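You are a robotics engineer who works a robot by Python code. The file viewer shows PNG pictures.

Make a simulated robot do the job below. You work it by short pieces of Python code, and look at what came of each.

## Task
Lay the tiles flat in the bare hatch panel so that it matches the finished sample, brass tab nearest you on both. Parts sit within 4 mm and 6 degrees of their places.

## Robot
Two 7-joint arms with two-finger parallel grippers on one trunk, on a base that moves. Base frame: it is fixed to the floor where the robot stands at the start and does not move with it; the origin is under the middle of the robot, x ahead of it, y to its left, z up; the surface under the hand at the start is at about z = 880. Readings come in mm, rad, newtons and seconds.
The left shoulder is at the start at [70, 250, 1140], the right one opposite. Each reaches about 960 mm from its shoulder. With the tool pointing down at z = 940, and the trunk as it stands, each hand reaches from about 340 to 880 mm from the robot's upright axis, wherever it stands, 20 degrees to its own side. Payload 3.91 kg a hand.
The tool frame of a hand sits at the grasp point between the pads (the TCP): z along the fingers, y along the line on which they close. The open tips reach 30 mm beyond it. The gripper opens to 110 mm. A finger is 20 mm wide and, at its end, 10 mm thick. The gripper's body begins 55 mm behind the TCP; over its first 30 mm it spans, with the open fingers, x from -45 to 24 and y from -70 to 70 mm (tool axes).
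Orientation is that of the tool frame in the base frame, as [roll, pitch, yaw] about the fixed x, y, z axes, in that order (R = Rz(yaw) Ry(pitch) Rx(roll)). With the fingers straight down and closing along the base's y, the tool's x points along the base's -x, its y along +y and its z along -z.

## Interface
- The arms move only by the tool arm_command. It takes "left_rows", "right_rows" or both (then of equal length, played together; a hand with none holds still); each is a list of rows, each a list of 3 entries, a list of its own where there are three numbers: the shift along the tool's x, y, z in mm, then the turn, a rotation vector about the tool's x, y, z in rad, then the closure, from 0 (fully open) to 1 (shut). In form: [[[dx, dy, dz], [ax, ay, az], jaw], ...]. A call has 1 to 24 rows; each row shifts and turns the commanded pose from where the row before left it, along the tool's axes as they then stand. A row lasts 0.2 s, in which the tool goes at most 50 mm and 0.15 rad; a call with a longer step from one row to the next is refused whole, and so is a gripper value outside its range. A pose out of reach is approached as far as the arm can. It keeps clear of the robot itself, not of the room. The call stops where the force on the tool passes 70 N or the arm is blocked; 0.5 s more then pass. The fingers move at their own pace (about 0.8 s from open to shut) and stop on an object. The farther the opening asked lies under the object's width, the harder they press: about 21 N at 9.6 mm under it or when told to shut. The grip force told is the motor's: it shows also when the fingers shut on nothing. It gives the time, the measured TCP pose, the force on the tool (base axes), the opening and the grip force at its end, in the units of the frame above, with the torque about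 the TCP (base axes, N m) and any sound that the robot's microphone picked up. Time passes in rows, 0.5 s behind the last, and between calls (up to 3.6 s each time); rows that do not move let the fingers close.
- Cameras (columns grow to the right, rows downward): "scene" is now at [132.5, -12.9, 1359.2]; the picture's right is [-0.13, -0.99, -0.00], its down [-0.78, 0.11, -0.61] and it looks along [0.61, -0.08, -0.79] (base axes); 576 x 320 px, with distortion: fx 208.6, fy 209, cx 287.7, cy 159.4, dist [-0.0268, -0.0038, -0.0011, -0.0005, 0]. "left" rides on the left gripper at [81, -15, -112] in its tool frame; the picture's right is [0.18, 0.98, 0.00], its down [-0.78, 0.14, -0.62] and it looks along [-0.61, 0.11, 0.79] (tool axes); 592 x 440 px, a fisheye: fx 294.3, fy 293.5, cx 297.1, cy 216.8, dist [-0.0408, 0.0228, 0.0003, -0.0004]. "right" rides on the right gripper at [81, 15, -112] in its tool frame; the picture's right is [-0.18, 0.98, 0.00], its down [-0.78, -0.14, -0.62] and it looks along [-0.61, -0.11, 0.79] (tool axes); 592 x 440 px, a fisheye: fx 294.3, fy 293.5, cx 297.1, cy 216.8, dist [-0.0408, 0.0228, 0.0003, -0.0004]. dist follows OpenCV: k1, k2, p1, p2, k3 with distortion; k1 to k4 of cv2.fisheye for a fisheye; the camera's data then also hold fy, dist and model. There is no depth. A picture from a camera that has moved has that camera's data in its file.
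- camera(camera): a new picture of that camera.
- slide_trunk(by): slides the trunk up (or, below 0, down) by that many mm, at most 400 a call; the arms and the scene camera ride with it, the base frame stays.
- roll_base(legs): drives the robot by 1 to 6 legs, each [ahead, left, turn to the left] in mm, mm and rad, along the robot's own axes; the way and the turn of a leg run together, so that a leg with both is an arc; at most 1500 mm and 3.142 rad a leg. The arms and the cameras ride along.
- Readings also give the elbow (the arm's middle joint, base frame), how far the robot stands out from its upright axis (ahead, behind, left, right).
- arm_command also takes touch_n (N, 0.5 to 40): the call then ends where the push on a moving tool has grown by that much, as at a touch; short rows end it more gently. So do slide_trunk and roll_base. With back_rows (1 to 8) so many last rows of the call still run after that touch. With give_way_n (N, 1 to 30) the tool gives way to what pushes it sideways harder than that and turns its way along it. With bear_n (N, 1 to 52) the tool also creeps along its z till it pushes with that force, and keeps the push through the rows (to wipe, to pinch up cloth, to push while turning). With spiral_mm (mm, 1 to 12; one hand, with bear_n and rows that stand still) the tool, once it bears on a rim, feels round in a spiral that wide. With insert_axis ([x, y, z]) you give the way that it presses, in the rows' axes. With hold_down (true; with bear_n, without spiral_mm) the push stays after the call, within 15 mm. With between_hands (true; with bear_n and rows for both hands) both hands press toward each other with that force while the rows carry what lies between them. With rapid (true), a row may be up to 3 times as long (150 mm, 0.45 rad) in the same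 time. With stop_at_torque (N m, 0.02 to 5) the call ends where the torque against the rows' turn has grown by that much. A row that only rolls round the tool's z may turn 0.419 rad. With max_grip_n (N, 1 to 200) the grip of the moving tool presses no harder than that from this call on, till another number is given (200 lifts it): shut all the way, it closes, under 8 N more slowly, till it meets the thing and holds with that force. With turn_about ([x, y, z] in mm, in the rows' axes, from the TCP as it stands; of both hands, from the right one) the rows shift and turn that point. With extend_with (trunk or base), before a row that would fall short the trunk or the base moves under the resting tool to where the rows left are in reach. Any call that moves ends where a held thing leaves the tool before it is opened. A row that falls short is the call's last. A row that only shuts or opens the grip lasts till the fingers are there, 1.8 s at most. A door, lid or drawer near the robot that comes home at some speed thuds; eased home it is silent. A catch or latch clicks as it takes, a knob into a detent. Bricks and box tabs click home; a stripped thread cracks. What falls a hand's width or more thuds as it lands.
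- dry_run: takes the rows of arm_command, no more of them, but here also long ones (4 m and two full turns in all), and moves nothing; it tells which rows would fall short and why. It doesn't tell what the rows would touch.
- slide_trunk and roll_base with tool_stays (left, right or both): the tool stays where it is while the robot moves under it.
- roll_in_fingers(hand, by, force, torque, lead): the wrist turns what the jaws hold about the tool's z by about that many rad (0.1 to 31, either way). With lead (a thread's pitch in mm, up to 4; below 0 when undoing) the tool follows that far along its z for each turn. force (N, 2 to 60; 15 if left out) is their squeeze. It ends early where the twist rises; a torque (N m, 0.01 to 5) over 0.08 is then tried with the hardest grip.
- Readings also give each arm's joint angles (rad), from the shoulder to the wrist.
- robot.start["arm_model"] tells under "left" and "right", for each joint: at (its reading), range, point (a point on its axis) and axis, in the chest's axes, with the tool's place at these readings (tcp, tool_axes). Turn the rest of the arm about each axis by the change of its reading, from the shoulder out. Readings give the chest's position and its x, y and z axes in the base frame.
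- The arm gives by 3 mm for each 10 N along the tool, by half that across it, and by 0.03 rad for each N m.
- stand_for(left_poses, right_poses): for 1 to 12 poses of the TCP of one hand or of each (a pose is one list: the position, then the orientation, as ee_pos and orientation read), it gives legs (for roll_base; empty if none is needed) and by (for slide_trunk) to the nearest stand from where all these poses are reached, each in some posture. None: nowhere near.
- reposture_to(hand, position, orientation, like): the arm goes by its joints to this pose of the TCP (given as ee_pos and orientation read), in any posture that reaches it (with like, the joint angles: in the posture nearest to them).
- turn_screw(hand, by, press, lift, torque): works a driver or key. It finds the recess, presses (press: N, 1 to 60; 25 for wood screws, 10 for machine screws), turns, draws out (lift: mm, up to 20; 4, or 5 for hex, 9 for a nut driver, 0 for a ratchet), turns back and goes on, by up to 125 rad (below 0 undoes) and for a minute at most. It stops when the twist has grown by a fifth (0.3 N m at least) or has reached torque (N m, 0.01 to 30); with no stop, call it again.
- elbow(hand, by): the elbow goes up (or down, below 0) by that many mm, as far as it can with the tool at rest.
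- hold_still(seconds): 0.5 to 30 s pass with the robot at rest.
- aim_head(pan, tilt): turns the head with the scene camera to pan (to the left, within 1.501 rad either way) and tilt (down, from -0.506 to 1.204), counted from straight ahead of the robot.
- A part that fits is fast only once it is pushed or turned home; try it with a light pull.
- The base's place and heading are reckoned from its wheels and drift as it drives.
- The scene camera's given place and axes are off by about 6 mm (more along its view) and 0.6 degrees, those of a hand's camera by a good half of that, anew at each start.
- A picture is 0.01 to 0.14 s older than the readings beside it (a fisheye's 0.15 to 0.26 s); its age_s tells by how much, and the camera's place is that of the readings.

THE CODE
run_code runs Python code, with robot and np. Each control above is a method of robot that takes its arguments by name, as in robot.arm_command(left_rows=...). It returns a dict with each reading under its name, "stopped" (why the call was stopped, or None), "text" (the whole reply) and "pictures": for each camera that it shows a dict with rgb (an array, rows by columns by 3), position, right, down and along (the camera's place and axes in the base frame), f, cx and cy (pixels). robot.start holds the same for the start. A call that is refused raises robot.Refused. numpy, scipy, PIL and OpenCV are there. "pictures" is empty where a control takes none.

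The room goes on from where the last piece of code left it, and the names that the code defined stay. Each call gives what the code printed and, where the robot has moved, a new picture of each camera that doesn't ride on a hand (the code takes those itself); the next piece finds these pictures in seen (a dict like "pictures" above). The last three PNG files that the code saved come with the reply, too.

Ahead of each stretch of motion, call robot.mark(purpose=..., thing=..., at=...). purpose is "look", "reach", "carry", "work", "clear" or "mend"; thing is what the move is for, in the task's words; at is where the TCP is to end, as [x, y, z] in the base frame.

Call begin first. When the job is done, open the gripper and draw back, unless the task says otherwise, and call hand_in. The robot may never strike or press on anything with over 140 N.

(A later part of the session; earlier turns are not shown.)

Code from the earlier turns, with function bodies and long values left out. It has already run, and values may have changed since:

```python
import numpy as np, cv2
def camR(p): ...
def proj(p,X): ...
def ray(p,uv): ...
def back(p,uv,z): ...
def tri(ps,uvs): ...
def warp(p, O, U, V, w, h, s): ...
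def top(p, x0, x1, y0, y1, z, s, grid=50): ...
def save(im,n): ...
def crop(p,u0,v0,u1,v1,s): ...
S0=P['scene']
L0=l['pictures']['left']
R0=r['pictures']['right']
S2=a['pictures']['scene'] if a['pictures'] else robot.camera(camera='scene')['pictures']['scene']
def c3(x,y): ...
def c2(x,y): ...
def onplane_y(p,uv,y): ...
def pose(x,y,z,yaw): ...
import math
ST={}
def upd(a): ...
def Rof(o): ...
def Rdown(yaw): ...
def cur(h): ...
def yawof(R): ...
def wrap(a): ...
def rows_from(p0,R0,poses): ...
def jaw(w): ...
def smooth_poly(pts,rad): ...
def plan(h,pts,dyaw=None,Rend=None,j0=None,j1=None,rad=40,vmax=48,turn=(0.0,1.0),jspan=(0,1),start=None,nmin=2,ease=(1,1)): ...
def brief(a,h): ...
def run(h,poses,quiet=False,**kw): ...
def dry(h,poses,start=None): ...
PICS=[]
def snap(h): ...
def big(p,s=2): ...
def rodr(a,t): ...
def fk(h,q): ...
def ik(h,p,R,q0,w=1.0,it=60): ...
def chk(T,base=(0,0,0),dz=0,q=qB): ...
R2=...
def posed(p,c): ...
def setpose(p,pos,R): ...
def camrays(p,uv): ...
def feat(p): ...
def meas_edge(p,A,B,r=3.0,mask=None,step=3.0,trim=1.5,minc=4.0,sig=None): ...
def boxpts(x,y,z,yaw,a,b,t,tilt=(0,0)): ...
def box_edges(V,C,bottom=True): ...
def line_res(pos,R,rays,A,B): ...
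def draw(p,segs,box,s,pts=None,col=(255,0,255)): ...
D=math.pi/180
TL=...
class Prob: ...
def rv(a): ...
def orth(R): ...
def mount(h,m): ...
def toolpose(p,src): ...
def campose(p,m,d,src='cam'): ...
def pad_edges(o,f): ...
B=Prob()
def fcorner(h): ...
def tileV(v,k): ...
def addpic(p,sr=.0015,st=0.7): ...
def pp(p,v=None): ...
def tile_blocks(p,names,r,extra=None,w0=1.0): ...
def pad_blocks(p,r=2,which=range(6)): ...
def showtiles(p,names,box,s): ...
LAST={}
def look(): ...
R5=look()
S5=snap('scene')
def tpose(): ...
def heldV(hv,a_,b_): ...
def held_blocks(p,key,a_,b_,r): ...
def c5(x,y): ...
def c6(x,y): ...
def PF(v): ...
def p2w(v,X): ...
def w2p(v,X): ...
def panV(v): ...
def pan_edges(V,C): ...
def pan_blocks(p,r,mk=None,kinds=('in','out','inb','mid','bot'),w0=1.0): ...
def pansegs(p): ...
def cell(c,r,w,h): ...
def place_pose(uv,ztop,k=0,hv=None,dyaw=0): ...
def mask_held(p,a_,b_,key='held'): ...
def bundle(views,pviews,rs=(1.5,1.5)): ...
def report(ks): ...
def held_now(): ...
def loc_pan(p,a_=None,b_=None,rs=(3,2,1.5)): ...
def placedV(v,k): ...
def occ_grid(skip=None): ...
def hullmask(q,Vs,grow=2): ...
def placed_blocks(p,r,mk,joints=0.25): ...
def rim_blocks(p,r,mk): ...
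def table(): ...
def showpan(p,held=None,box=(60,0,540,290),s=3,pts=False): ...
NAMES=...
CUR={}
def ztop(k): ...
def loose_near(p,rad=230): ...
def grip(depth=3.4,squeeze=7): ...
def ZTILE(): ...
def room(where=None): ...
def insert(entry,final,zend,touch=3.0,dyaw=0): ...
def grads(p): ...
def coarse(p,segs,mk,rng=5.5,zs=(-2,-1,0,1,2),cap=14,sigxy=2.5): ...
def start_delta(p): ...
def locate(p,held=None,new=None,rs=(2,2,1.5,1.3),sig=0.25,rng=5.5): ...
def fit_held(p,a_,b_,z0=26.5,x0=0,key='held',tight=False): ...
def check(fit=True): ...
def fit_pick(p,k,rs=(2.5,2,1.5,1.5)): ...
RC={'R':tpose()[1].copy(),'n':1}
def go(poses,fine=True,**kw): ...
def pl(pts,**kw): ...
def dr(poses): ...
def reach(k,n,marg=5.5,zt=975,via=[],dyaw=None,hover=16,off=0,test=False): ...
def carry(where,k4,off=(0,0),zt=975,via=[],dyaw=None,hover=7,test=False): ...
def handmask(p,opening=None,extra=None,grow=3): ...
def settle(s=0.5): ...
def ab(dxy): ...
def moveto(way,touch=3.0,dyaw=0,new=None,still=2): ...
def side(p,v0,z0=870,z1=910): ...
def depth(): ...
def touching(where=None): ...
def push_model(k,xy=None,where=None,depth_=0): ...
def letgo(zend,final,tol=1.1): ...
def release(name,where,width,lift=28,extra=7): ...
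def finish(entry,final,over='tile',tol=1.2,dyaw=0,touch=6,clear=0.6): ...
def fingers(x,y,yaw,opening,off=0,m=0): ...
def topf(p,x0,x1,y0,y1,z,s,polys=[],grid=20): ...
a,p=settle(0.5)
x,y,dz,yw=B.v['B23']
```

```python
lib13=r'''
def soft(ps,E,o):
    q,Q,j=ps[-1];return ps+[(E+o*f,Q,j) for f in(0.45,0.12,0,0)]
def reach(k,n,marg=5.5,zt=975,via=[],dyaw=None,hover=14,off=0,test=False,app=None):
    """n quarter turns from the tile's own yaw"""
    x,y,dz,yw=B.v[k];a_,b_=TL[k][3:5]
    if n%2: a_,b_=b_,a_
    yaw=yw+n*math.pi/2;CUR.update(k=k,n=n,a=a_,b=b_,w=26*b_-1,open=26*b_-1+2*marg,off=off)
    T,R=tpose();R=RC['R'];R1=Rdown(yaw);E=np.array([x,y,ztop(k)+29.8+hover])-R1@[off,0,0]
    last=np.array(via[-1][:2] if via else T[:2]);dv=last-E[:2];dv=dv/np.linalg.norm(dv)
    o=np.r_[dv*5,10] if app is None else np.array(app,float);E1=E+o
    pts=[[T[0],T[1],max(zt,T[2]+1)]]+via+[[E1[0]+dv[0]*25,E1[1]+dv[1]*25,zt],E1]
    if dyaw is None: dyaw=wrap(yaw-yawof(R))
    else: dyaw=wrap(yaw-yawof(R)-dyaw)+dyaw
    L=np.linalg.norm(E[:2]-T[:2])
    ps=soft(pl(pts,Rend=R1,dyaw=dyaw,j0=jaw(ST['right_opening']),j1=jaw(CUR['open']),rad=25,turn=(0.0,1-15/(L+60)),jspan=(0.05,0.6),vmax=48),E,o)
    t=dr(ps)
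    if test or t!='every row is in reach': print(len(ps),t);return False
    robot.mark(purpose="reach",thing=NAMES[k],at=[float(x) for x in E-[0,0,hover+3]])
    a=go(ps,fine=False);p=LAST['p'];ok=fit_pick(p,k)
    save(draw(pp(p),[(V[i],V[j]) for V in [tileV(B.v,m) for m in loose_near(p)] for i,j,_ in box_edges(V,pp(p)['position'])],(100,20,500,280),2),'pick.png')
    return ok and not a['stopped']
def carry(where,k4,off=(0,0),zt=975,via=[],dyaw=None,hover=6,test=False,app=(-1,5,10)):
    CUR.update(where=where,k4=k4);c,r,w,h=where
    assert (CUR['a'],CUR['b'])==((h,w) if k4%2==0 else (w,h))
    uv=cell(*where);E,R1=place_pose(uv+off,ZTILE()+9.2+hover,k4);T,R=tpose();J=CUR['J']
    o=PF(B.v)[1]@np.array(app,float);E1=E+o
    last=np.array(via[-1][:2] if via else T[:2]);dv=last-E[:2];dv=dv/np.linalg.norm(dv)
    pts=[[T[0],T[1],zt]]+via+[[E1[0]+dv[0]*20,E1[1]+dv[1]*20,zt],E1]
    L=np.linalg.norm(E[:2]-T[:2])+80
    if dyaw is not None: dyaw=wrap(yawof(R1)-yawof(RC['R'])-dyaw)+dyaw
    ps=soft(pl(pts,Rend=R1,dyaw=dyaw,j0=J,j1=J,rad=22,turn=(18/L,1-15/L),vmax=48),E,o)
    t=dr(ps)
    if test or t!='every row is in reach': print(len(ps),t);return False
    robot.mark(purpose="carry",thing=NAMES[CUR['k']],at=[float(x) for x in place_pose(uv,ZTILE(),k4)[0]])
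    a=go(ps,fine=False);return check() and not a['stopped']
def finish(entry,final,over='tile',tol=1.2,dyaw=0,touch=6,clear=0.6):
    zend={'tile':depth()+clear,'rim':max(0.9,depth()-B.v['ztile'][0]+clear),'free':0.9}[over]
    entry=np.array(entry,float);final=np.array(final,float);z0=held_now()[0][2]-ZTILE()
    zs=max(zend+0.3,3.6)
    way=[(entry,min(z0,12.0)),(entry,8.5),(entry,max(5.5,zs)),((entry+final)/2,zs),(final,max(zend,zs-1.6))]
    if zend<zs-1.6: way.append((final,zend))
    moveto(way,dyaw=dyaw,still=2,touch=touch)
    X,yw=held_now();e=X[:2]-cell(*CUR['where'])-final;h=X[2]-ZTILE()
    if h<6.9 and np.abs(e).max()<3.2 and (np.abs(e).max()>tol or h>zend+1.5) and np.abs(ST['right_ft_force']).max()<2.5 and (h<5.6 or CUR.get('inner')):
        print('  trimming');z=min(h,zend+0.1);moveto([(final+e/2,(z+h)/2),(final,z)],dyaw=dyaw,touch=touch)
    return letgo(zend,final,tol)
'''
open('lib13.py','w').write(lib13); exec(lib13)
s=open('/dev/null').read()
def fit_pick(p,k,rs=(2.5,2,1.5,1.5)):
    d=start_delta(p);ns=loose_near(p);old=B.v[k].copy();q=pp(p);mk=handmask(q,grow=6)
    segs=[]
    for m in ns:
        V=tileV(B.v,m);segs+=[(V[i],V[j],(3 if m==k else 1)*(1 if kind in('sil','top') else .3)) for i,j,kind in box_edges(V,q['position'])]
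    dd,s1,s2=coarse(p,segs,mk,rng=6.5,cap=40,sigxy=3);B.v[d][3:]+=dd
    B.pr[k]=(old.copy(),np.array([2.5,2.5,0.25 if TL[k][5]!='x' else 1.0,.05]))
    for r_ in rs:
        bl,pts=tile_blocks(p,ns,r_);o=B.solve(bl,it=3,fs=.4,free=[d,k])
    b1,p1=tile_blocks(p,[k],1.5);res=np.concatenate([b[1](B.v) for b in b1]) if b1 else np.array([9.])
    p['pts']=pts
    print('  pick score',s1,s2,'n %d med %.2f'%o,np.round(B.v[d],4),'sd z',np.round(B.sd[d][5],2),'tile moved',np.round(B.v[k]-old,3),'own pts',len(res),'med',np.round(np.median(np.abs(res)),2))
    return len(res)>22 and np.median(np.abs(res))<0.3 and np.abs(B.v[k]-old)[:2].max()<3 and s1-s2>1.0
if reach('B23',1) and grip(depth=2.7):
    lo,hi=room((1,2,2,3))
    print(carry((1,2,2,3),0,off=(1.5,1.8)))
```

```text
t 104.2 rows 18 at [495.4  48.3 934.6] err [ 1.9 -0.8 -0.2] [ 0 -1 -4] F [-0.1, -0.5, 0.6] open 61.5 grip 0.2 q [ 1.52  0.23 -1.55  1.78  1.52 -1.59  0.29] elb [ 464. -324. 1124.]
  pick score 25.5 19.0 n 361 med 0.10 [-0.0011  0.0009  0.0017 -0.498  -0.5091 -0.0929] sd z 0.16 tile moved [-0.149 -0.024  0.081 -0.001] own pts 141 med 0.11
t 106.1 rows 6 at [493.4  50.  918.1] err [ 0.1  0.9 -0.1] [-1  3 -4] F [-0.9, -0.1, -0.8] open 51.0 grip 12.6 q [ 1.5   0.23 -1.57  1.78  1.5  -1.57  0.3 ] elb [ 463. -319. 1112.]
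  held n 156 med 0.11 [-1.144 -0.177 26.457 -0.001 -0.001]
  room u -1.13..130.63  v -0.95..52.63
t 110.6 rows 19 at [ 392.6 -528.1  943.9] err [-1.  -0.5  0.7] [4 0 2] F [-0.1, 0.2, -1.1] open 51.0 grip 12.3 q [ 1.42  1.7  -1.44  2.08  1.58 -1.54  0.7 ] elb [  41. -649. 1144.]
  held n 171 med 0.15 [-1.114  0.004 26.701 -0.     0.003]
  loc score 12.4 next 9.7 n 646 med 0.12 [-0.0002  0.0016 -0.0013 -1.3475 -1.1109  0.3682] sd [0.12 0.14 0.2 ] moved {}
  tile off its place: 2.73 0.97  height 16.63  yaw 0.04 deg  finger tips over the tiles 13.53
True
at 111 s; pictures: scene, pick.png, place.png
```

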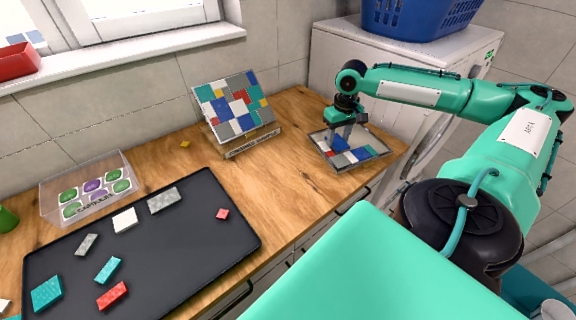

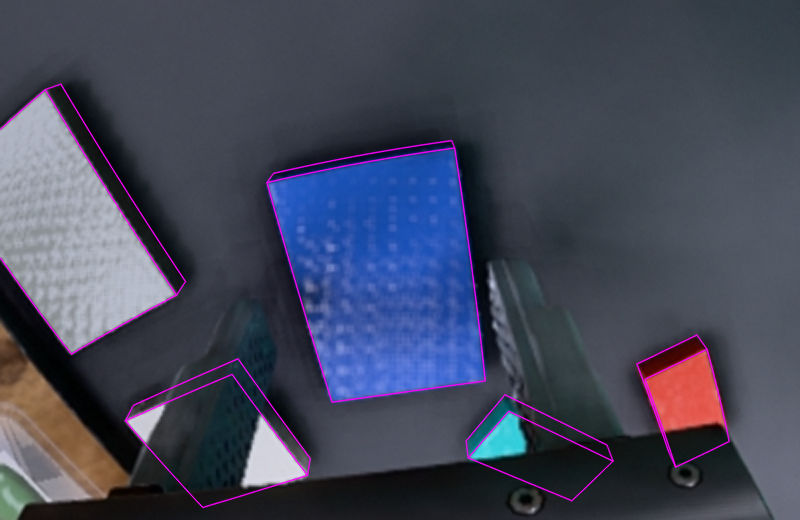

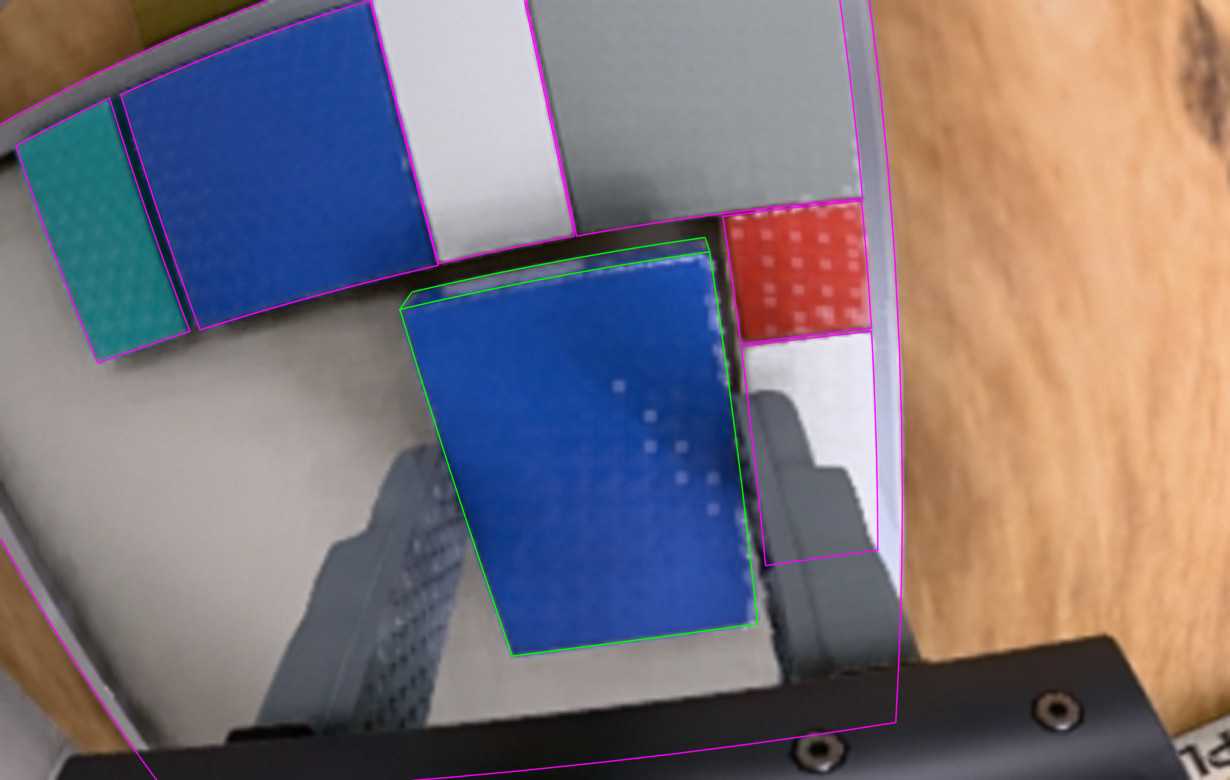

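```python
CUR['inner']=True
finish((1.2,1.0),(-0.8,-0.6),'tile',clear=0.4)
```

```text
t 112.2 rows 7 at [ 392.8 -525.8  933.5] err [ 0.8 -0.9  0.2] [ 3 -2  1] F [0.1, -2.9, 2.8] open 50.9 grip 12.1 q [ 1.4   1.69 -1.45  2.09  1.57 -1.52  0.72] elb [  41. -646. 1149.]
  held n 171 med 0.13 [-1.148 -0.025 26.714 -0.001  0.003]
  loc score 12.4 next 10.2 n 620 med 0.12 [-0.0012  0.0009 -0.0006 -0.6675  0.9462 -0.0406] sd [0.1  0.14 0.2 ] moved {}
  tile off its place: -1.33 -0.42  height 5.44  yaw -0.03 deg  finger tips over the tiles 2.35
  asked (elbow, shoulder, z) [ 3.31 -1.06] -11.53 got [ 3.39 -1.51] -11.18
t 114.8 rows 7 at [ 393.7 -522.5  960.8] err [ 1.5  1.9 -0.9] [2 0 1] F [-0.4, 0.2, -0.9] open 57.9 grip 0.0 q [ 1.43  1.69 -1.4   2.09  1.6  -1.59  0.72] elb [  45. -649. 1148.]
  loc score 13.1 next 10.9 n 733 med 0.11 [-0.0006  0.0021  0.001  -1.7775 -0.3292 -0.1048] sd [0.14 0.17 0.23] moved {}
  w12a -1.3 -0.2 -0.2; G22a -0.6 0.0 -0.0; B22 -2.2 -0.0 -0.1; t12b -0.7 -0.3 0.2; r11b -0.4 -0.5 0.2; w12t -0.5 -1.0 -0.5; B23 -1.3 -0.8 0.0
at 115 s; pictures: scene, place.png, laid.png
```

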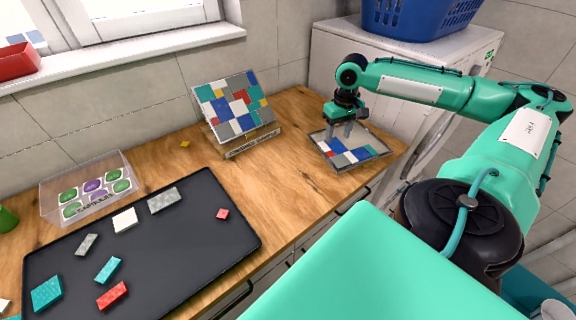

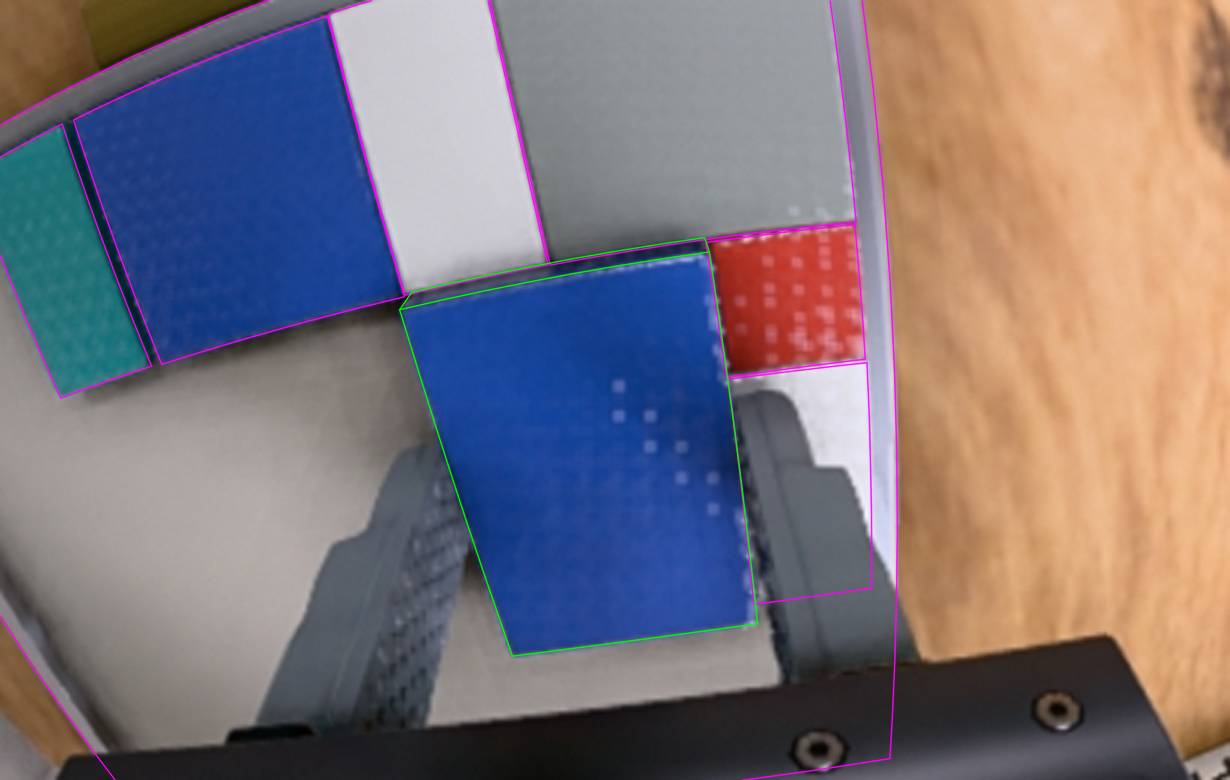

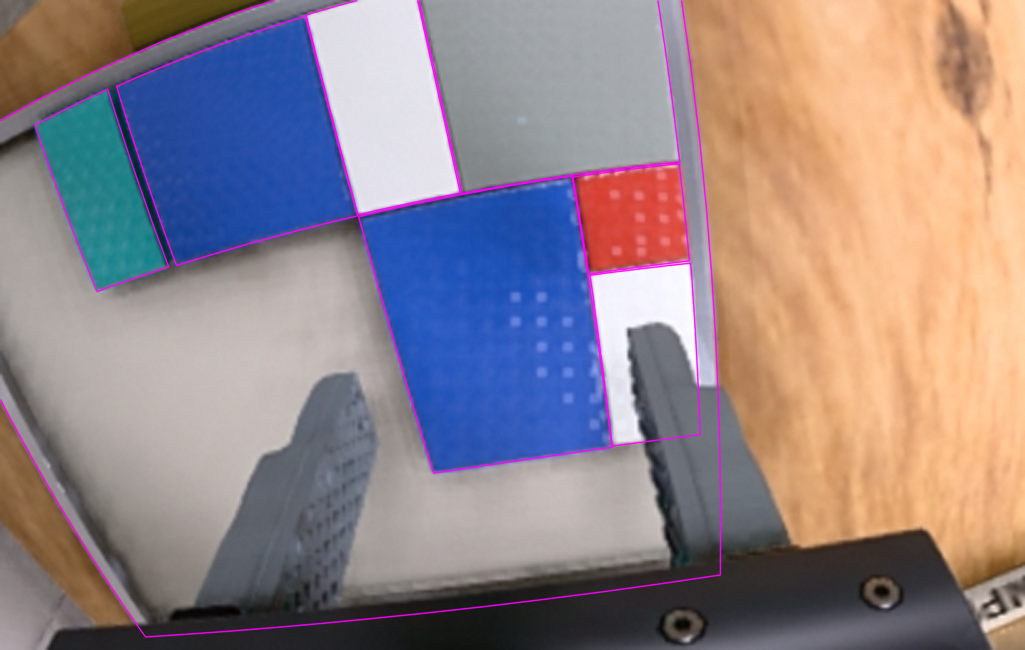

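```python
TIP=31.8
def check(fit=True,new=None):
    p=LAST['p'];h0=CUR['h0']
    if fit: q,segs,pts=fit_held(p,CUR['a'],CUR['b'],z0=h0[2],x0=h0[0],tight=True)
    mg=locate(p,held=(CUR['a'],CUR['b']),new=new)
    X,yw=held_now();uv=cell(*CUR['where'])
    print('  tile off its place: %.2f %.2f  height %.2f  yaw %.2f deg  finger tips over the tiles %.2f'%(*(X[:2]-uv),X[2]-ZTILE(),wrap(yw-CUR['k4']*math.pi/2)/D,tpose()[0][2]-TIP-ZTILE()))
    q=pp(p);V=heldV(B.v['held'],CUR['a'],CUR['b'])@q['Rt'].T+q['tcp']
    im=showpan(p,box=(110,30,490,270),s=2)
    for i,j,_ in box_edges(V,q['position']):
        w_=(proj(q,np.linspace(V[i],V[j],8))-[110,30]+.5)*2-.5;cv2.polylines(im,[np.round(w_*8).astype(np.int32)],False,(0,255,0),1,cv2.LINE_AA,3)
    save(im,'place.png')
    return abs(ST['right_opening']-CUR['w'])<1.5 and np.abs(B.v['held']-h0)[:3].max()<0.8 and mg>0.4
def letgo(zend,final,tol=1.1):
    X,yw=held_now();e=X[:2]-cell(*CUR['where'])-final
    if X[2]-ZTILE()<min(zend+1.8,6.9 if CUR.get('inner') else 5.7) and np.abs(e).max()<tol and abs(ST['right_opening']-CUR['w'])<1.5 and np.abs(B.v['held']-CUR['h0'])[:3].max()<0.8:
        p=release(CUR['k'],CUR['where'],CUR['w']);save(showpan(p,box=(110,10,490,270),s=2),'place.png');return True
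    print('NOT RELEASED');return False
import os
def cycle(k,n,where,k4,entry,final,over='tile',inner=False,dep=2.2,rk={},ck={},fk={}):
    CUR['inner']=inner
    if not reach(k,n,**rk): print('STOP at reach');return False
    if not grip(depth=dep): print('STOP at grip');return False
    os.remove('pick.png');room(where)
    if not carry(where,k4,off=np.array(entry)+[0.3,0.8],**ck): print('STOP at carry');return False
    room(where)
    return finish(entry,final,over,**fk)
cycle('W22',0,(3,2,2,2),0,(0.4,1.2),(-1.3,-0.4),inner=True)
```

```text
t 119.5 rows 19 at [580.1  76.5 934.4] err [ 0.2  0.4 -0.5] [ 2 -1 -4] F [-0.2, -1.0, 0.0] open 62.0 grip 0.1 q [ 1.47  0.12 -1.48  1.46  1.46 -1.63  1.4 ] elb [ 468. -279. 1103.]
  pick score 35.8 27.4 n 378 med 0.08 [-0.0007  0.0009  0.0009  0.0706 -2.1329 -0.8726] sd z 0.13 tile moved [-0.266  0.125  0.173  0.001] own pts 134 med 0.08
t 121.3 rows 6 at [578.8  75.2 920.9] err [-0.8 -1.   1.9] [-1  3  2] F [-0.8, -1.0, 1.0] open 50.8 grip 13.1 q [ 1.45  0.13 -1.49  1.46  1.44 -1.62  1.39] elb [ 466. -279. 1096.]
  held n 146 med 0.11 [-0.901 -0.063 28.096  0.002 -0.005]
  room u -2.25..78.63  v -0.95..78.63
t 126.2 rows 21 at [ 364.2 -572.2  943.5] err [-1.4  0.2 -1.4] [ 2 -4  4] F [-0.4, 0.5, -1.1] open 50.8 grip 12.3 q [ 1.35  1.8  -1.41  2.05  1.59 -1.5   0.56] elb [   0. -643. 1158.]
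  held n 144 med 0.12 [-0.955  0.058 28.498  0.    -0.004]
  loc score 12.3 next 9.8 n 828 med 0.10 [ 0.0003 -0.0002 -0.0004  0.6191 -0.8484 -0.4569] sd [0.11 0.16 0.11] moved {}
  tile off its place: 1.53 1.59  height 13.33  yaw 0.28 deg  finger tips over the tiles 10.02
  room u -2.16..78.63  v -0.84..78.63
t 127.8 rows 7 at [ 365.1 -569.2  935.9] err [1.3 0.7 1.9] [-1 -4  0] F [-0.8, -2.7, -0.3] open 50.8 grip 12.5 q [ 1.34  1.8  -1.42  2.06  1.58 -1.48  0.58] elb [   1. -643. 1158.]
  held n 142 med 0.18 [-1.018  0.016 28.507  0.    -0.003]
  loc score 12.3 next 9.7 n 816 med 0.10 [ 0.0003  0.0005  0.001  -1.8672  0.0546 -0.6829] sd [0.09 0.14 0.1 ] moved {}
  tile off its place: -1.99 -0.36  height 4.97  yaw -0.20 deg  finger tips over the tiles 1.67
  asked (elbow, shoulder, z) [3.59 0.22] -9.42 got [ 4.12 -0.06] -8.35
t 129.8 rows 7 at [ 365.2 -569.6  963.7] err [ 1.2 -0.4  0.7] [ 1 -1  1] F [0.7, -0.4, 0.2] open 57.8 grip 0.0 q [ 1.36  1.8  -1.36  2.06  1.61 -1.55  0.58] elb [  -0. -646. 1160.]
  loc score 12.7 next 10.8 n 863 med 0.10 [-0.0006 -0.0003 -0.0011 -0.1996  1.0244  0.3488] sd [0.14 0.18 0.13] moved {}
  w12a -1.3 -0.2 -0.1; G22a -0.6 0.0 -0.0; B22 -2.3 0.1 -0.1; t12b -0.6 -0.3 0.2; r11b -0.4 -0.5 0.2; w12t -0.6 -1.1 -0.5; B23 -1.2 -1.0 0.1; W22 -1.7 -0.3 -0.2
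at 130 s; pictures: scene, place.png
```

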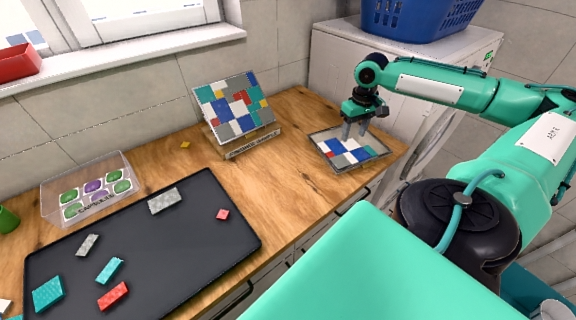

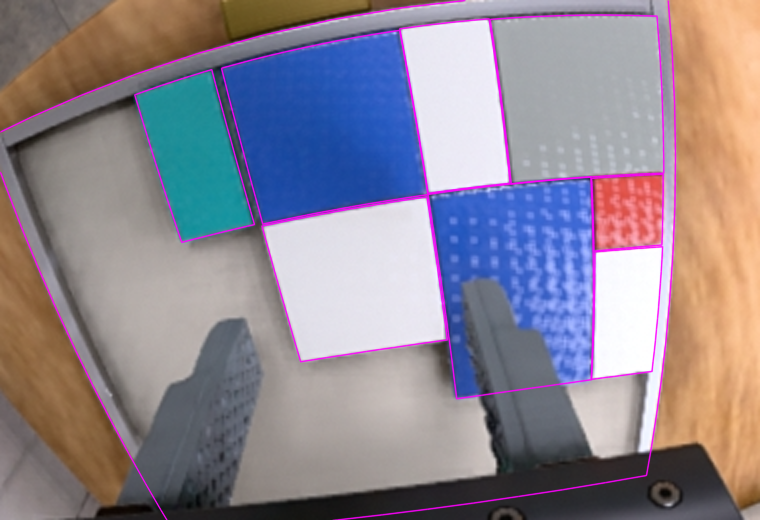

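```python
for n in(0,1,-1): print(n,end=' ');reach('T22a',n,test=True)
for n in(0,-1): print('Y',n,end=' ');reach('Y11a',n,test=True,via=[[560,-160,975]])
def W(where): return p2w(B.v,[*cell(*where),0])[:2]
need=[(*B.v[k][:2],917,0.3) for k in('B12','G22b','Y11b','w12b','T22b','T22a','t12a','R12','G32')]+[(*W(w),930,-0.32) for w in((6,0,2,2),(7,5,1,2),(7,2,1,1),(0,5,2,2),(2,6,2,1))]
qS=[1.5,1.0,-1.55,1.7,1.55,-1.55,0.5]
for b in [(0,150,.42),(0,170,.38),(0,190,.33),(0,150,.47),(20,170,.36),(0,210,.28)]:
    dx,dy,th=b;Rb=rv([0,0,th]);out=[]
    for x,y,z,yw in need:
        q1,e,mg,el=ik('right',Rb.T@(np.array([x,y,z*1.])-[dx+3,dy,1139]),Rb.T@Rdown(yw),qS,w=0.0,it=30)
        out.append('%.2f/%.2f%s'%(q1[1],q1[3],'!' if e>1 else ''))
    print(b,' '.join(out))
```

```text
0 24 every row is in reach
1 24 every row is in reach
-1 24 every row is in reach
Y 0 20 every row is in reach
Y -1 20 every row is in reach
(0, 150, 0.42) -0.28/0.97 0.14/1.68 0.33/2.06 0.40/1.62 0.42/1.84 0.64/1.97 0.94/2.26 0.88/2.40 1.35/2.12 2.48/1.49 2.14/1.09 2.38/1.35 2.20/1.62 2.17/1.45
(0, 170, 0.38) -0.27/1.02 0.14/1.71 0.34/2.09 0.39/1.64 0.42/1.86 0.63/1.98 0.94/2.26 0.89/2.40 1.33/2.10 2.40/1.43 2.05/1.00 2.30/1.28 2.13/1.56 2.10/1.38
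(0, 190, 0.33) -0.28/1.06 0.13/1.73 0.33/2.10 0.37/1.64 0.40/1.87 0.62/1.98 0.93/2.25 0.89/2.39 1.30/2.07 2.31/1.36 1.95/0.90 2.20/1.21 2.05/1.50 2.01/1.31
(0, 150, 0.47) -0.20/1.03 0.20/1.72 0.39/2.10 0.47/1.67 0.48/1.88 0.70/2.01 1.01/2.30 0.94/2.43 1.43/2.15 2.54/1.46 2.20/1.07 2.43/1.33 2.27/1.62 2.23/1.44
(20, 170, 0.36) -0.31/1.04 0.10/1.72 0.29/2.10 0.36/1.67 0.38/1.89 0.60/2.01 0.91/2.30 0.84/2.43 1.32/2.15 2.42/1.45 2.08/1.05 2.31/1.32 2.15/1.60 2.12/1.43
(0, 210, 0.28) -0.29/1.10 0.12/1.75 0.33/2.12 0.35/1.64 0.39/1.87 0.60/1.97 0.92/2.24 0.89/2.39 1.26/2.04 2.22/1.29 1.84/0.79 2.11/1.13 1.96/1.43 1.92/1.23
at 130 s; pictures: scene
```

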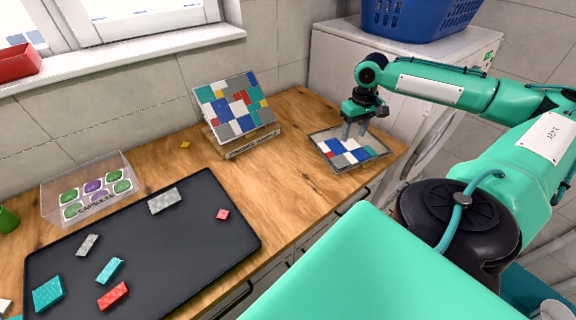

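```python
CUR['inner']=False
if reach('T22a',1) and grip(depth=2.5):
    lo,hi=room((0,5,2,2))
    print(carry((0,5,2,2),0,off=(2.5,(lo[1]+hi[1])/2),hover=4.5));room()
```

```text
t 135.5 rows 24 at [512.8 252.2 933.9] err [ 2.5  0.7 -0.9] [-5 -1 -6] F [0.6, -0.2, 0.4] open 61.6 grip 0.1 q [ 1.47 -0.29 -1.51  1.17  1.44 -1.62 -0.18] elb [ 444. -114. 1110.]
  pick score 27.9 19.9 n 280 med 0.14 [-0.0002 -0.0004 -0.0036  0.1641 -0.7806 -0.895 ] sd z 0.2 tile moved [ 0.293  0.156  0.117 -0.004] own pts 135 med 0.13
t 136.9 rows 6 at [510.2 252.1 918.9] err [-0.4  0.5  0.6] [ 0 -5 -1] F [-0.4, -0.2, 0.1] open 50.9 grip 15.0 q [ 1.45 -0.29 -1.52  1.18  1.43 -1.6  -0.18] elb [ 445. -116. 1104.]
  held n 141 med 0.15 [-0.885 -0.182 27.749  0.003 -0.005]
  room u -0.63..156.63  v -1.92..0.63
t 142.3 rows 23 at [ 459.9 -522.7  944.5] err [-1.2  0.8  1.5] [-3  0 -1] F [-0.3, -0.7, -0.8] open 50.9 grip 13.2 q [ 1.25  1.52 -1.25  1.92  1.55 -1.57  0.72] elb [ 108. -648. 1137.]
  held n 145 med 0.14 [-1.051 -0.02  28.11   0.002  0.001]
  loc score 13.2 next 10.8 n 563 med 0.11 [-0.0007  0.0015 -0.0012 -1.1162 -2.7884 -0.2788] sd [0.15 0.15 0.26] moved {}
  tile off its place: 3.99 -1.53  height 14.00  yaw -0.07 deg  finger tips over the tiles 10.31
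True
  room u -0.63..156.63  v -1.92..0.63
at 142 s; pictures: scene, pick.png, place.png
```

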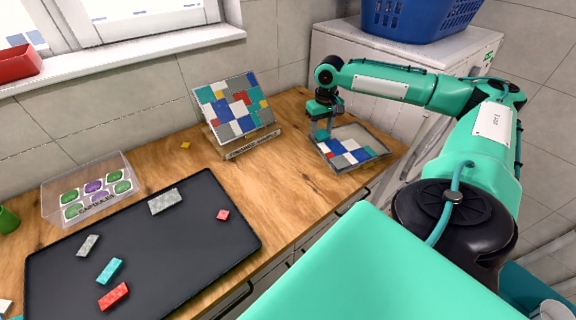

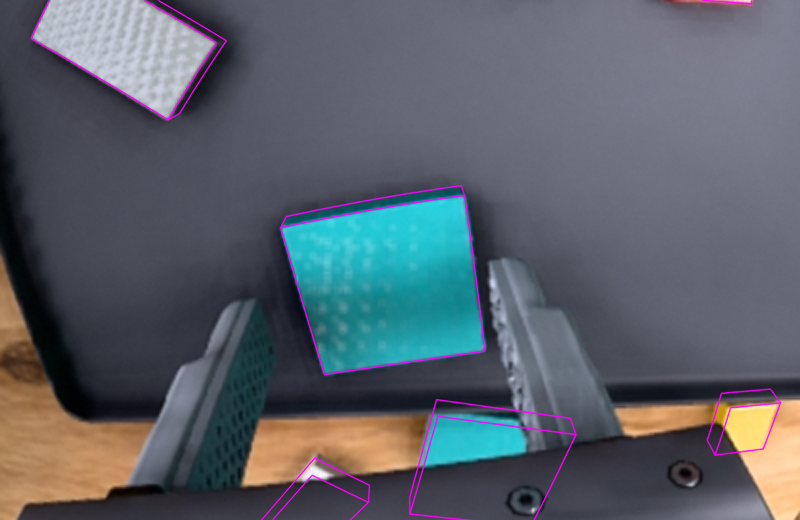

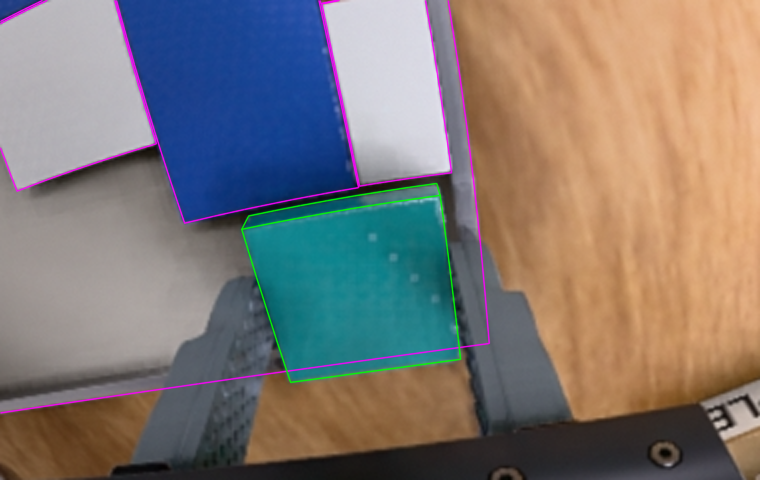

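```python
zend=max(0.9,depth()-3.05+0.7);print(zend)
moveto([((2.8,0.1),11.3),((2.4,0.3),8.2),((2.0,-1.2),7.2),((1.7,-1.3),5.0),((0.8,-1.0),3.0),((0.1,-0.7),zend)],touch=4)
letgo(zend,np.array([0.1,-0.7]),tol=1.3)
```

```text
1.3398509363636266
t 144.1 rows 8 at [ 461.1 -521.6  930.2] err [-0.5 -0.2 -0.8] [-3  0 -2] F [0.3, -0.7, -0.7] open 50.9 grip 12.0 q [ 1.23  1.52 -1.26  1.92  1.54 -1.54  0.72] elb [ 111. -648. 1132.]
  held n 110 med 0.19 [-1.093 -0.037 27.953  0.001  0.   ]
  loc score 13.1 next 10.7 n 576 med 0.12 [-0.0004  0.001  -0.0014 -0.6818  0.7824  0.8849] sd [0.14 0.14 0.21] moved {}
  tile off its place: 0.14 -1.46  height 1.22  yaw 0.01 deg  finger tips over the tiles -2.63
  asked (elbow, shoulder, z) [ 0.32 -3.71] -12.66 got [ 1.34 -2.94] -12.94
t 146.2 rows 7 at [ 462.2 -520.6  959.9] err [1.5 0.5 1.1] [-1  1 -2] F [-0.1, 0.3, -0.2] open 57.8 grip 0.1 q [ 1.26  1.52 -1.22  1.93  1.56 -1.61  0.72] elb [ 112. -646. 1137.]
  loc score 12.9 next 10.6 n 676 med 0.13 [-0.0015  0.002  -0.0009 -2.7132  0.2278 -1.0723] sd [0.18 0.16 0.24] moved {'T22a': [-0.65, -0.21, 0.0]}
  w12a -1.3 -0.2 -0.1; G22a -0.6 0.0 -0.0; B22 -2.3 0.2 -0.1; t12b -0.6 -0.3 0.2; r11b -0.5 -0.5 0.2; w12t -0.6 -1.3 0.0; B23 -1.2 -1.0 0.0; W22 -1.7 -0.2 -0.2; T22a -0.5 -1.7 0.1
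at 146 s; pictures: scene, place.png
```

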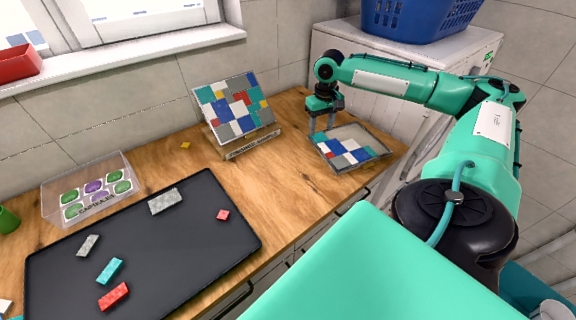

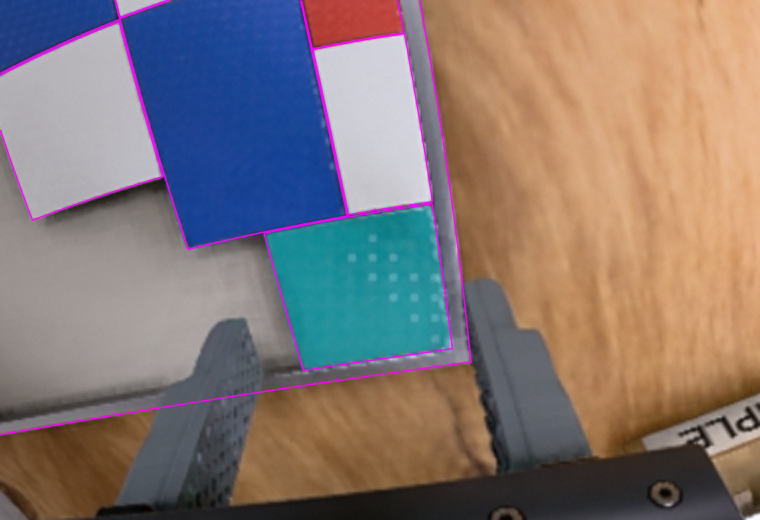

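```python
qL,qS,qS2=pp(L0),pp(S0),pp(S2)
def c8(x,y): return np.array([330+(x+.5)/8-.5,40+(y+.5)/8-.5])
def cl(x,y): return np.array([179-((x-730+.5)/800*180-.5),239-((y+.5)/800*180-.5)])
for nm,a_,b_ in (('top-left',(62,90),(1060,42)),('bottom-left',(72,603),(862,680)),('bottom-right',(605,585),(1350,707))):
    X,r_=tri([qS,qL],[c8(*a_),cl(*b_)]);print(nm,np.round(X),r_)
save(np.hstack([top(qL,580,920,-330,-40,878,2.4,20),top(qS,580,920,-330,-40,878,2.4,20)]),'a.png')
Sx=seen['scene'];Sx['cam']='scene';Sx['id']=len(PICS);PICS.append(Sx)
def hbox(T,R,x0,x1,y0,y1,z0,z1):
    V=np.array([[x,y,z] for z in(z0,z1) for x,y in((x0,y0),(x1,y0),(x1,y1),(x0,y1))])@R.T+T
    return [(V[i],V[j]) for i,j in((0,1),(1,2),(2,3),(3,0),(4,5),(5,6),(6,7),(7,4),(0,4),(1,5),(2,6),(3,7))]
ims=[]
for S_,T,R in((S5,pp(R5)['tcp'],pp(R5)['Rt']),(S2,np.array([610.4,-38.8,1178.7]),Rdown(0)),(S2,pp(R0)['tcp'],pp(R0)['Rt'])):
    q=pp(S_);c=proj(q,T+[0,0,70]).astype(int);u0=max(0,c[0]-60);v0=max(0,c[1]-60)
    ims.append(draw(q,hbox(T,R,-45,24,-70,70,-55,-85)+hbox(T,R,-45,24,-70,70,-85,-125),(u0,v0,u0+120,v0+110),4))
save(np.hstack(ims),'b.png')
```

```text
top-left [ 759. -241. 1066.] [array([ 0.4, -0.3]), array([ 1. , -0.4])]
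bottom-left [ 623. -232.  929.] [array([ 0.1, -0.1]), array([ 0.3, -0. ])]
bottom-right [ 608. -449.  930.] [array([ 0.1, -0.1]), array([ 0.1, -0. ])]
at 146 s; pictures: a.png, b.png
```

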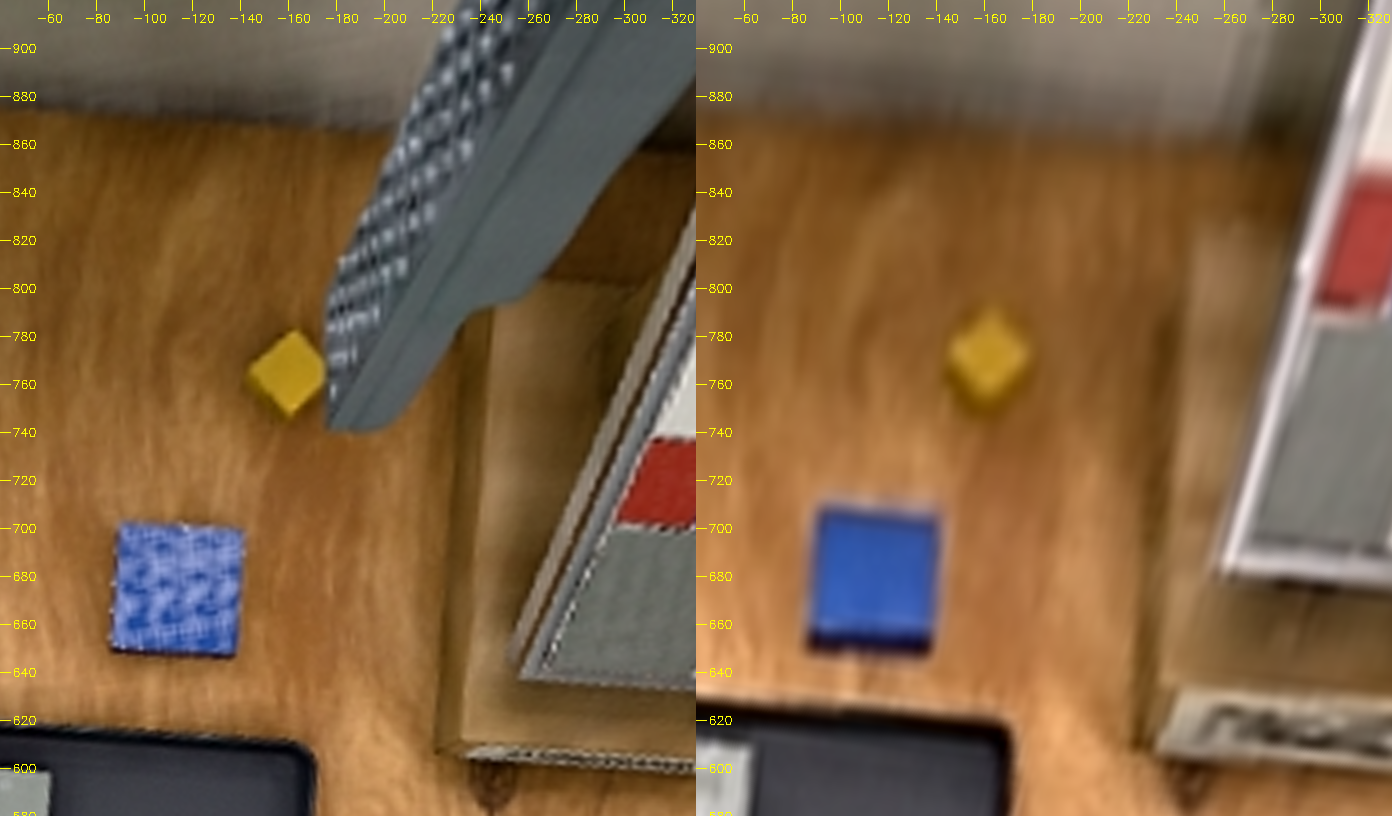

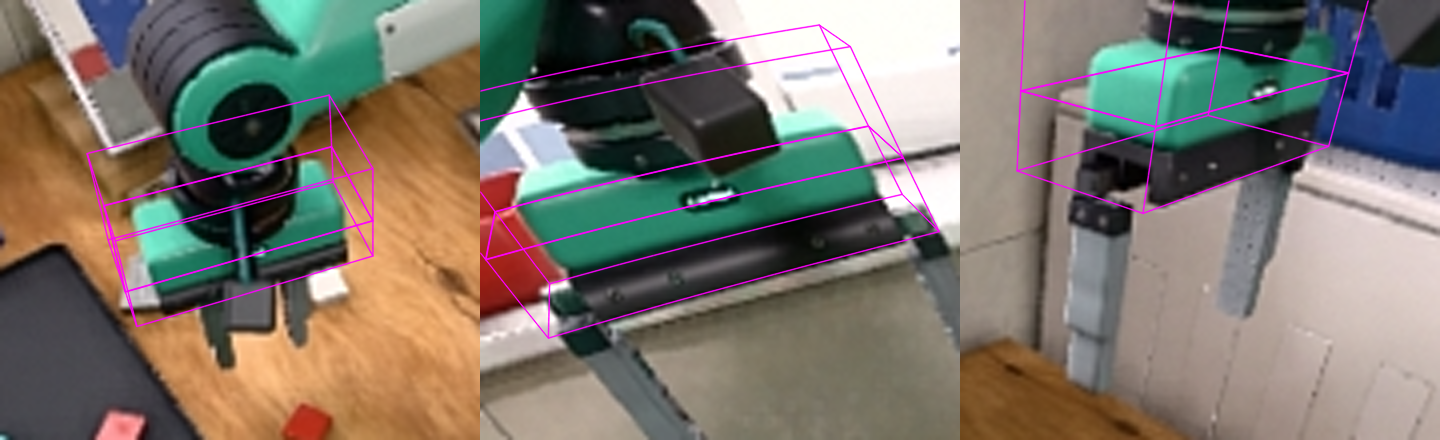

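```python
CUR['inner']=True
print(reach('Y11a',0,via=[[540,-200,975],[650,-125,975]],marg=5))
```

```text
t 150.5 rows 18 at [ 760.5 -158.5  931.3] err [0.3 0.7 0.3] [ 1 -2  0] F [-0.6, 0.2, 0.6] open 35.5 grip 0.0 q [ 1.47  0.35 -1.4   1.02  1.41 -1.63 -0.06] elb [ 451. -369. 1102.]
  pick score 17.3 13.2 n 62 med 0.12 [ 0.0007 -0.0006  0.0006 -0.8382  0.0384 -0.5816] sd z 0.92 tile moved [-1.181  1.138  0.01   0.001] own pts 62 med 0.11
True
at 151 s; pictures: scene, pick.png
```

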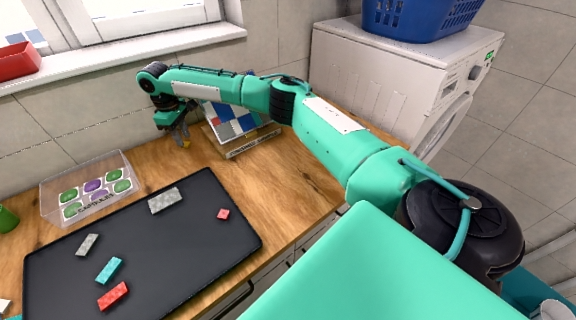

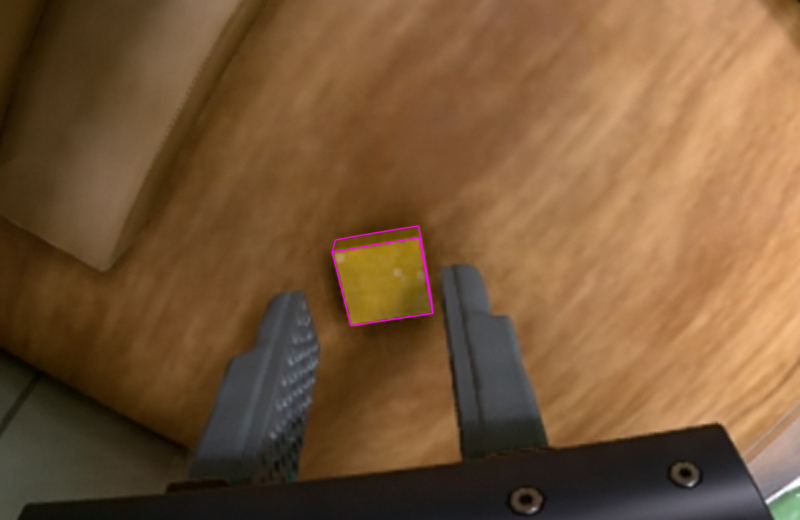

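```python
if grip(depth=2.8):
    room((2,5,1,1))
    if carry((2,5,1,1),0,off=(1.5,1.0),via=[[650,-125,975],[540,-200,975]]):
        room();finish((1.2,0.3),(-0.9,-1.3),'tile')
```

```text
t 152.0 rows 6 at [ 760.2 -158.7  914.6] err [ 1.2 -0.6  0.3] [ 0 -1 -2] F [-0.4, 0.3, 0.2] open 24.5 grip 12.6 q [ 1.44  0.35 -1.4   1.02  1.4  -1.61 -0.06] elb [ 452. -368. 1094.]
  held n 62 med 0.23 [-0.747 -0.111 26.783 -0.003 -0.008]
  room u -1.44..130.63  v -1.97..26.63
t 156.9 rows 20 at [ 439.4 -556.   942.9] err [ 0.9  0.2 -0.7] [ 0 -3 -1] F [-0.6, -0.9, -0.1] open 24.5 grip 12.9 q [ 1.24  1.6  -1.27  1.92  1.57 -1.54  0.64] elb [  78. -647. 1146.]
  held n 62 med 0.22 [-0.809 -0.073 26.9   -0.003 -0.004]
  loc score 12.6 next 10.0 n 747 med 0.12 [ 0.0011  0.0004 -0.0005 -1.7856  0.1517 -0.261 ] sd [0.14 0.12 0.14] moved {}
  tile off its place: 1.23 0.99  height 14.44  yaw -0.13 deg  finger tips over the tiles 9.54
  room u -1.29..130.63  v -2.02..26.63
t 158.4 rows 7 at [ 437.1 -553.9  935.4] err [ 0.1 -0.7  1.4] [ 0 -4 -3] F [1.9, -1.0, -0.5] open 24.5 grip 12.5 q [ 1.23  1.61 -1.28  1.92  1.56 -1.51  0.64] elb [  80. -654. 1148.]
  held n 62 med 0.30 [-0.871 -0.063 26.876 -0.003 -0.004]
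  loc score 12.6 next 10.5 n 755 med 0.12 [-0.0008  0.0005  0.0016 -1.2746  0.2513 -0.5521] sd [0.13 0.12 0.14] moved {}
  tile off its place: -0.06 -1.53  height 6.03  yaw -0.10 deg  finger tips over the tiles 1.10
  asked (elbow, shoulder, z) [3.47 0.78] -8.94 got [3.53 1.78] -8.44
t 160.2 rows 7 at [ 437.6 -553.5  962.9] err [1.3 0.4 0.5] [ 0 -3 -2] F [-0.4, 0.9, -0.7] open 31.2 grip 0.0 q [ 1.26  1.61 -1.23  1.92  1.59 -1.58  0.64] elb [  76. -652. 1147.]
  loc score 12.8 next 10.3 n 782 med 0.11 [-0.0006 -0.0002  0.0005 -0.3542  1.7052 -1.1149] sd [0.17 0.16 0.17] moved {'Y11a': [-0.75, -0.11, 0.01]}
  w12a -1.3 -0.2 -0.1; G22a -0.6 0.0 -0.0; B22 -2.3 0.2 -0.1; t12b -0.6 -0.3 0.2; r11b -0.5 -0.5 0.2; w12t -0.8 -1.4 0.1; B23 -1.3 -1.0 0.1; W22 -1.7 -0.3 -0.2; T22a -0.3 -1.9 0.4; Y11a -0.8 -1.6 0.7
at 160 s; pictures: scene, place.png
```

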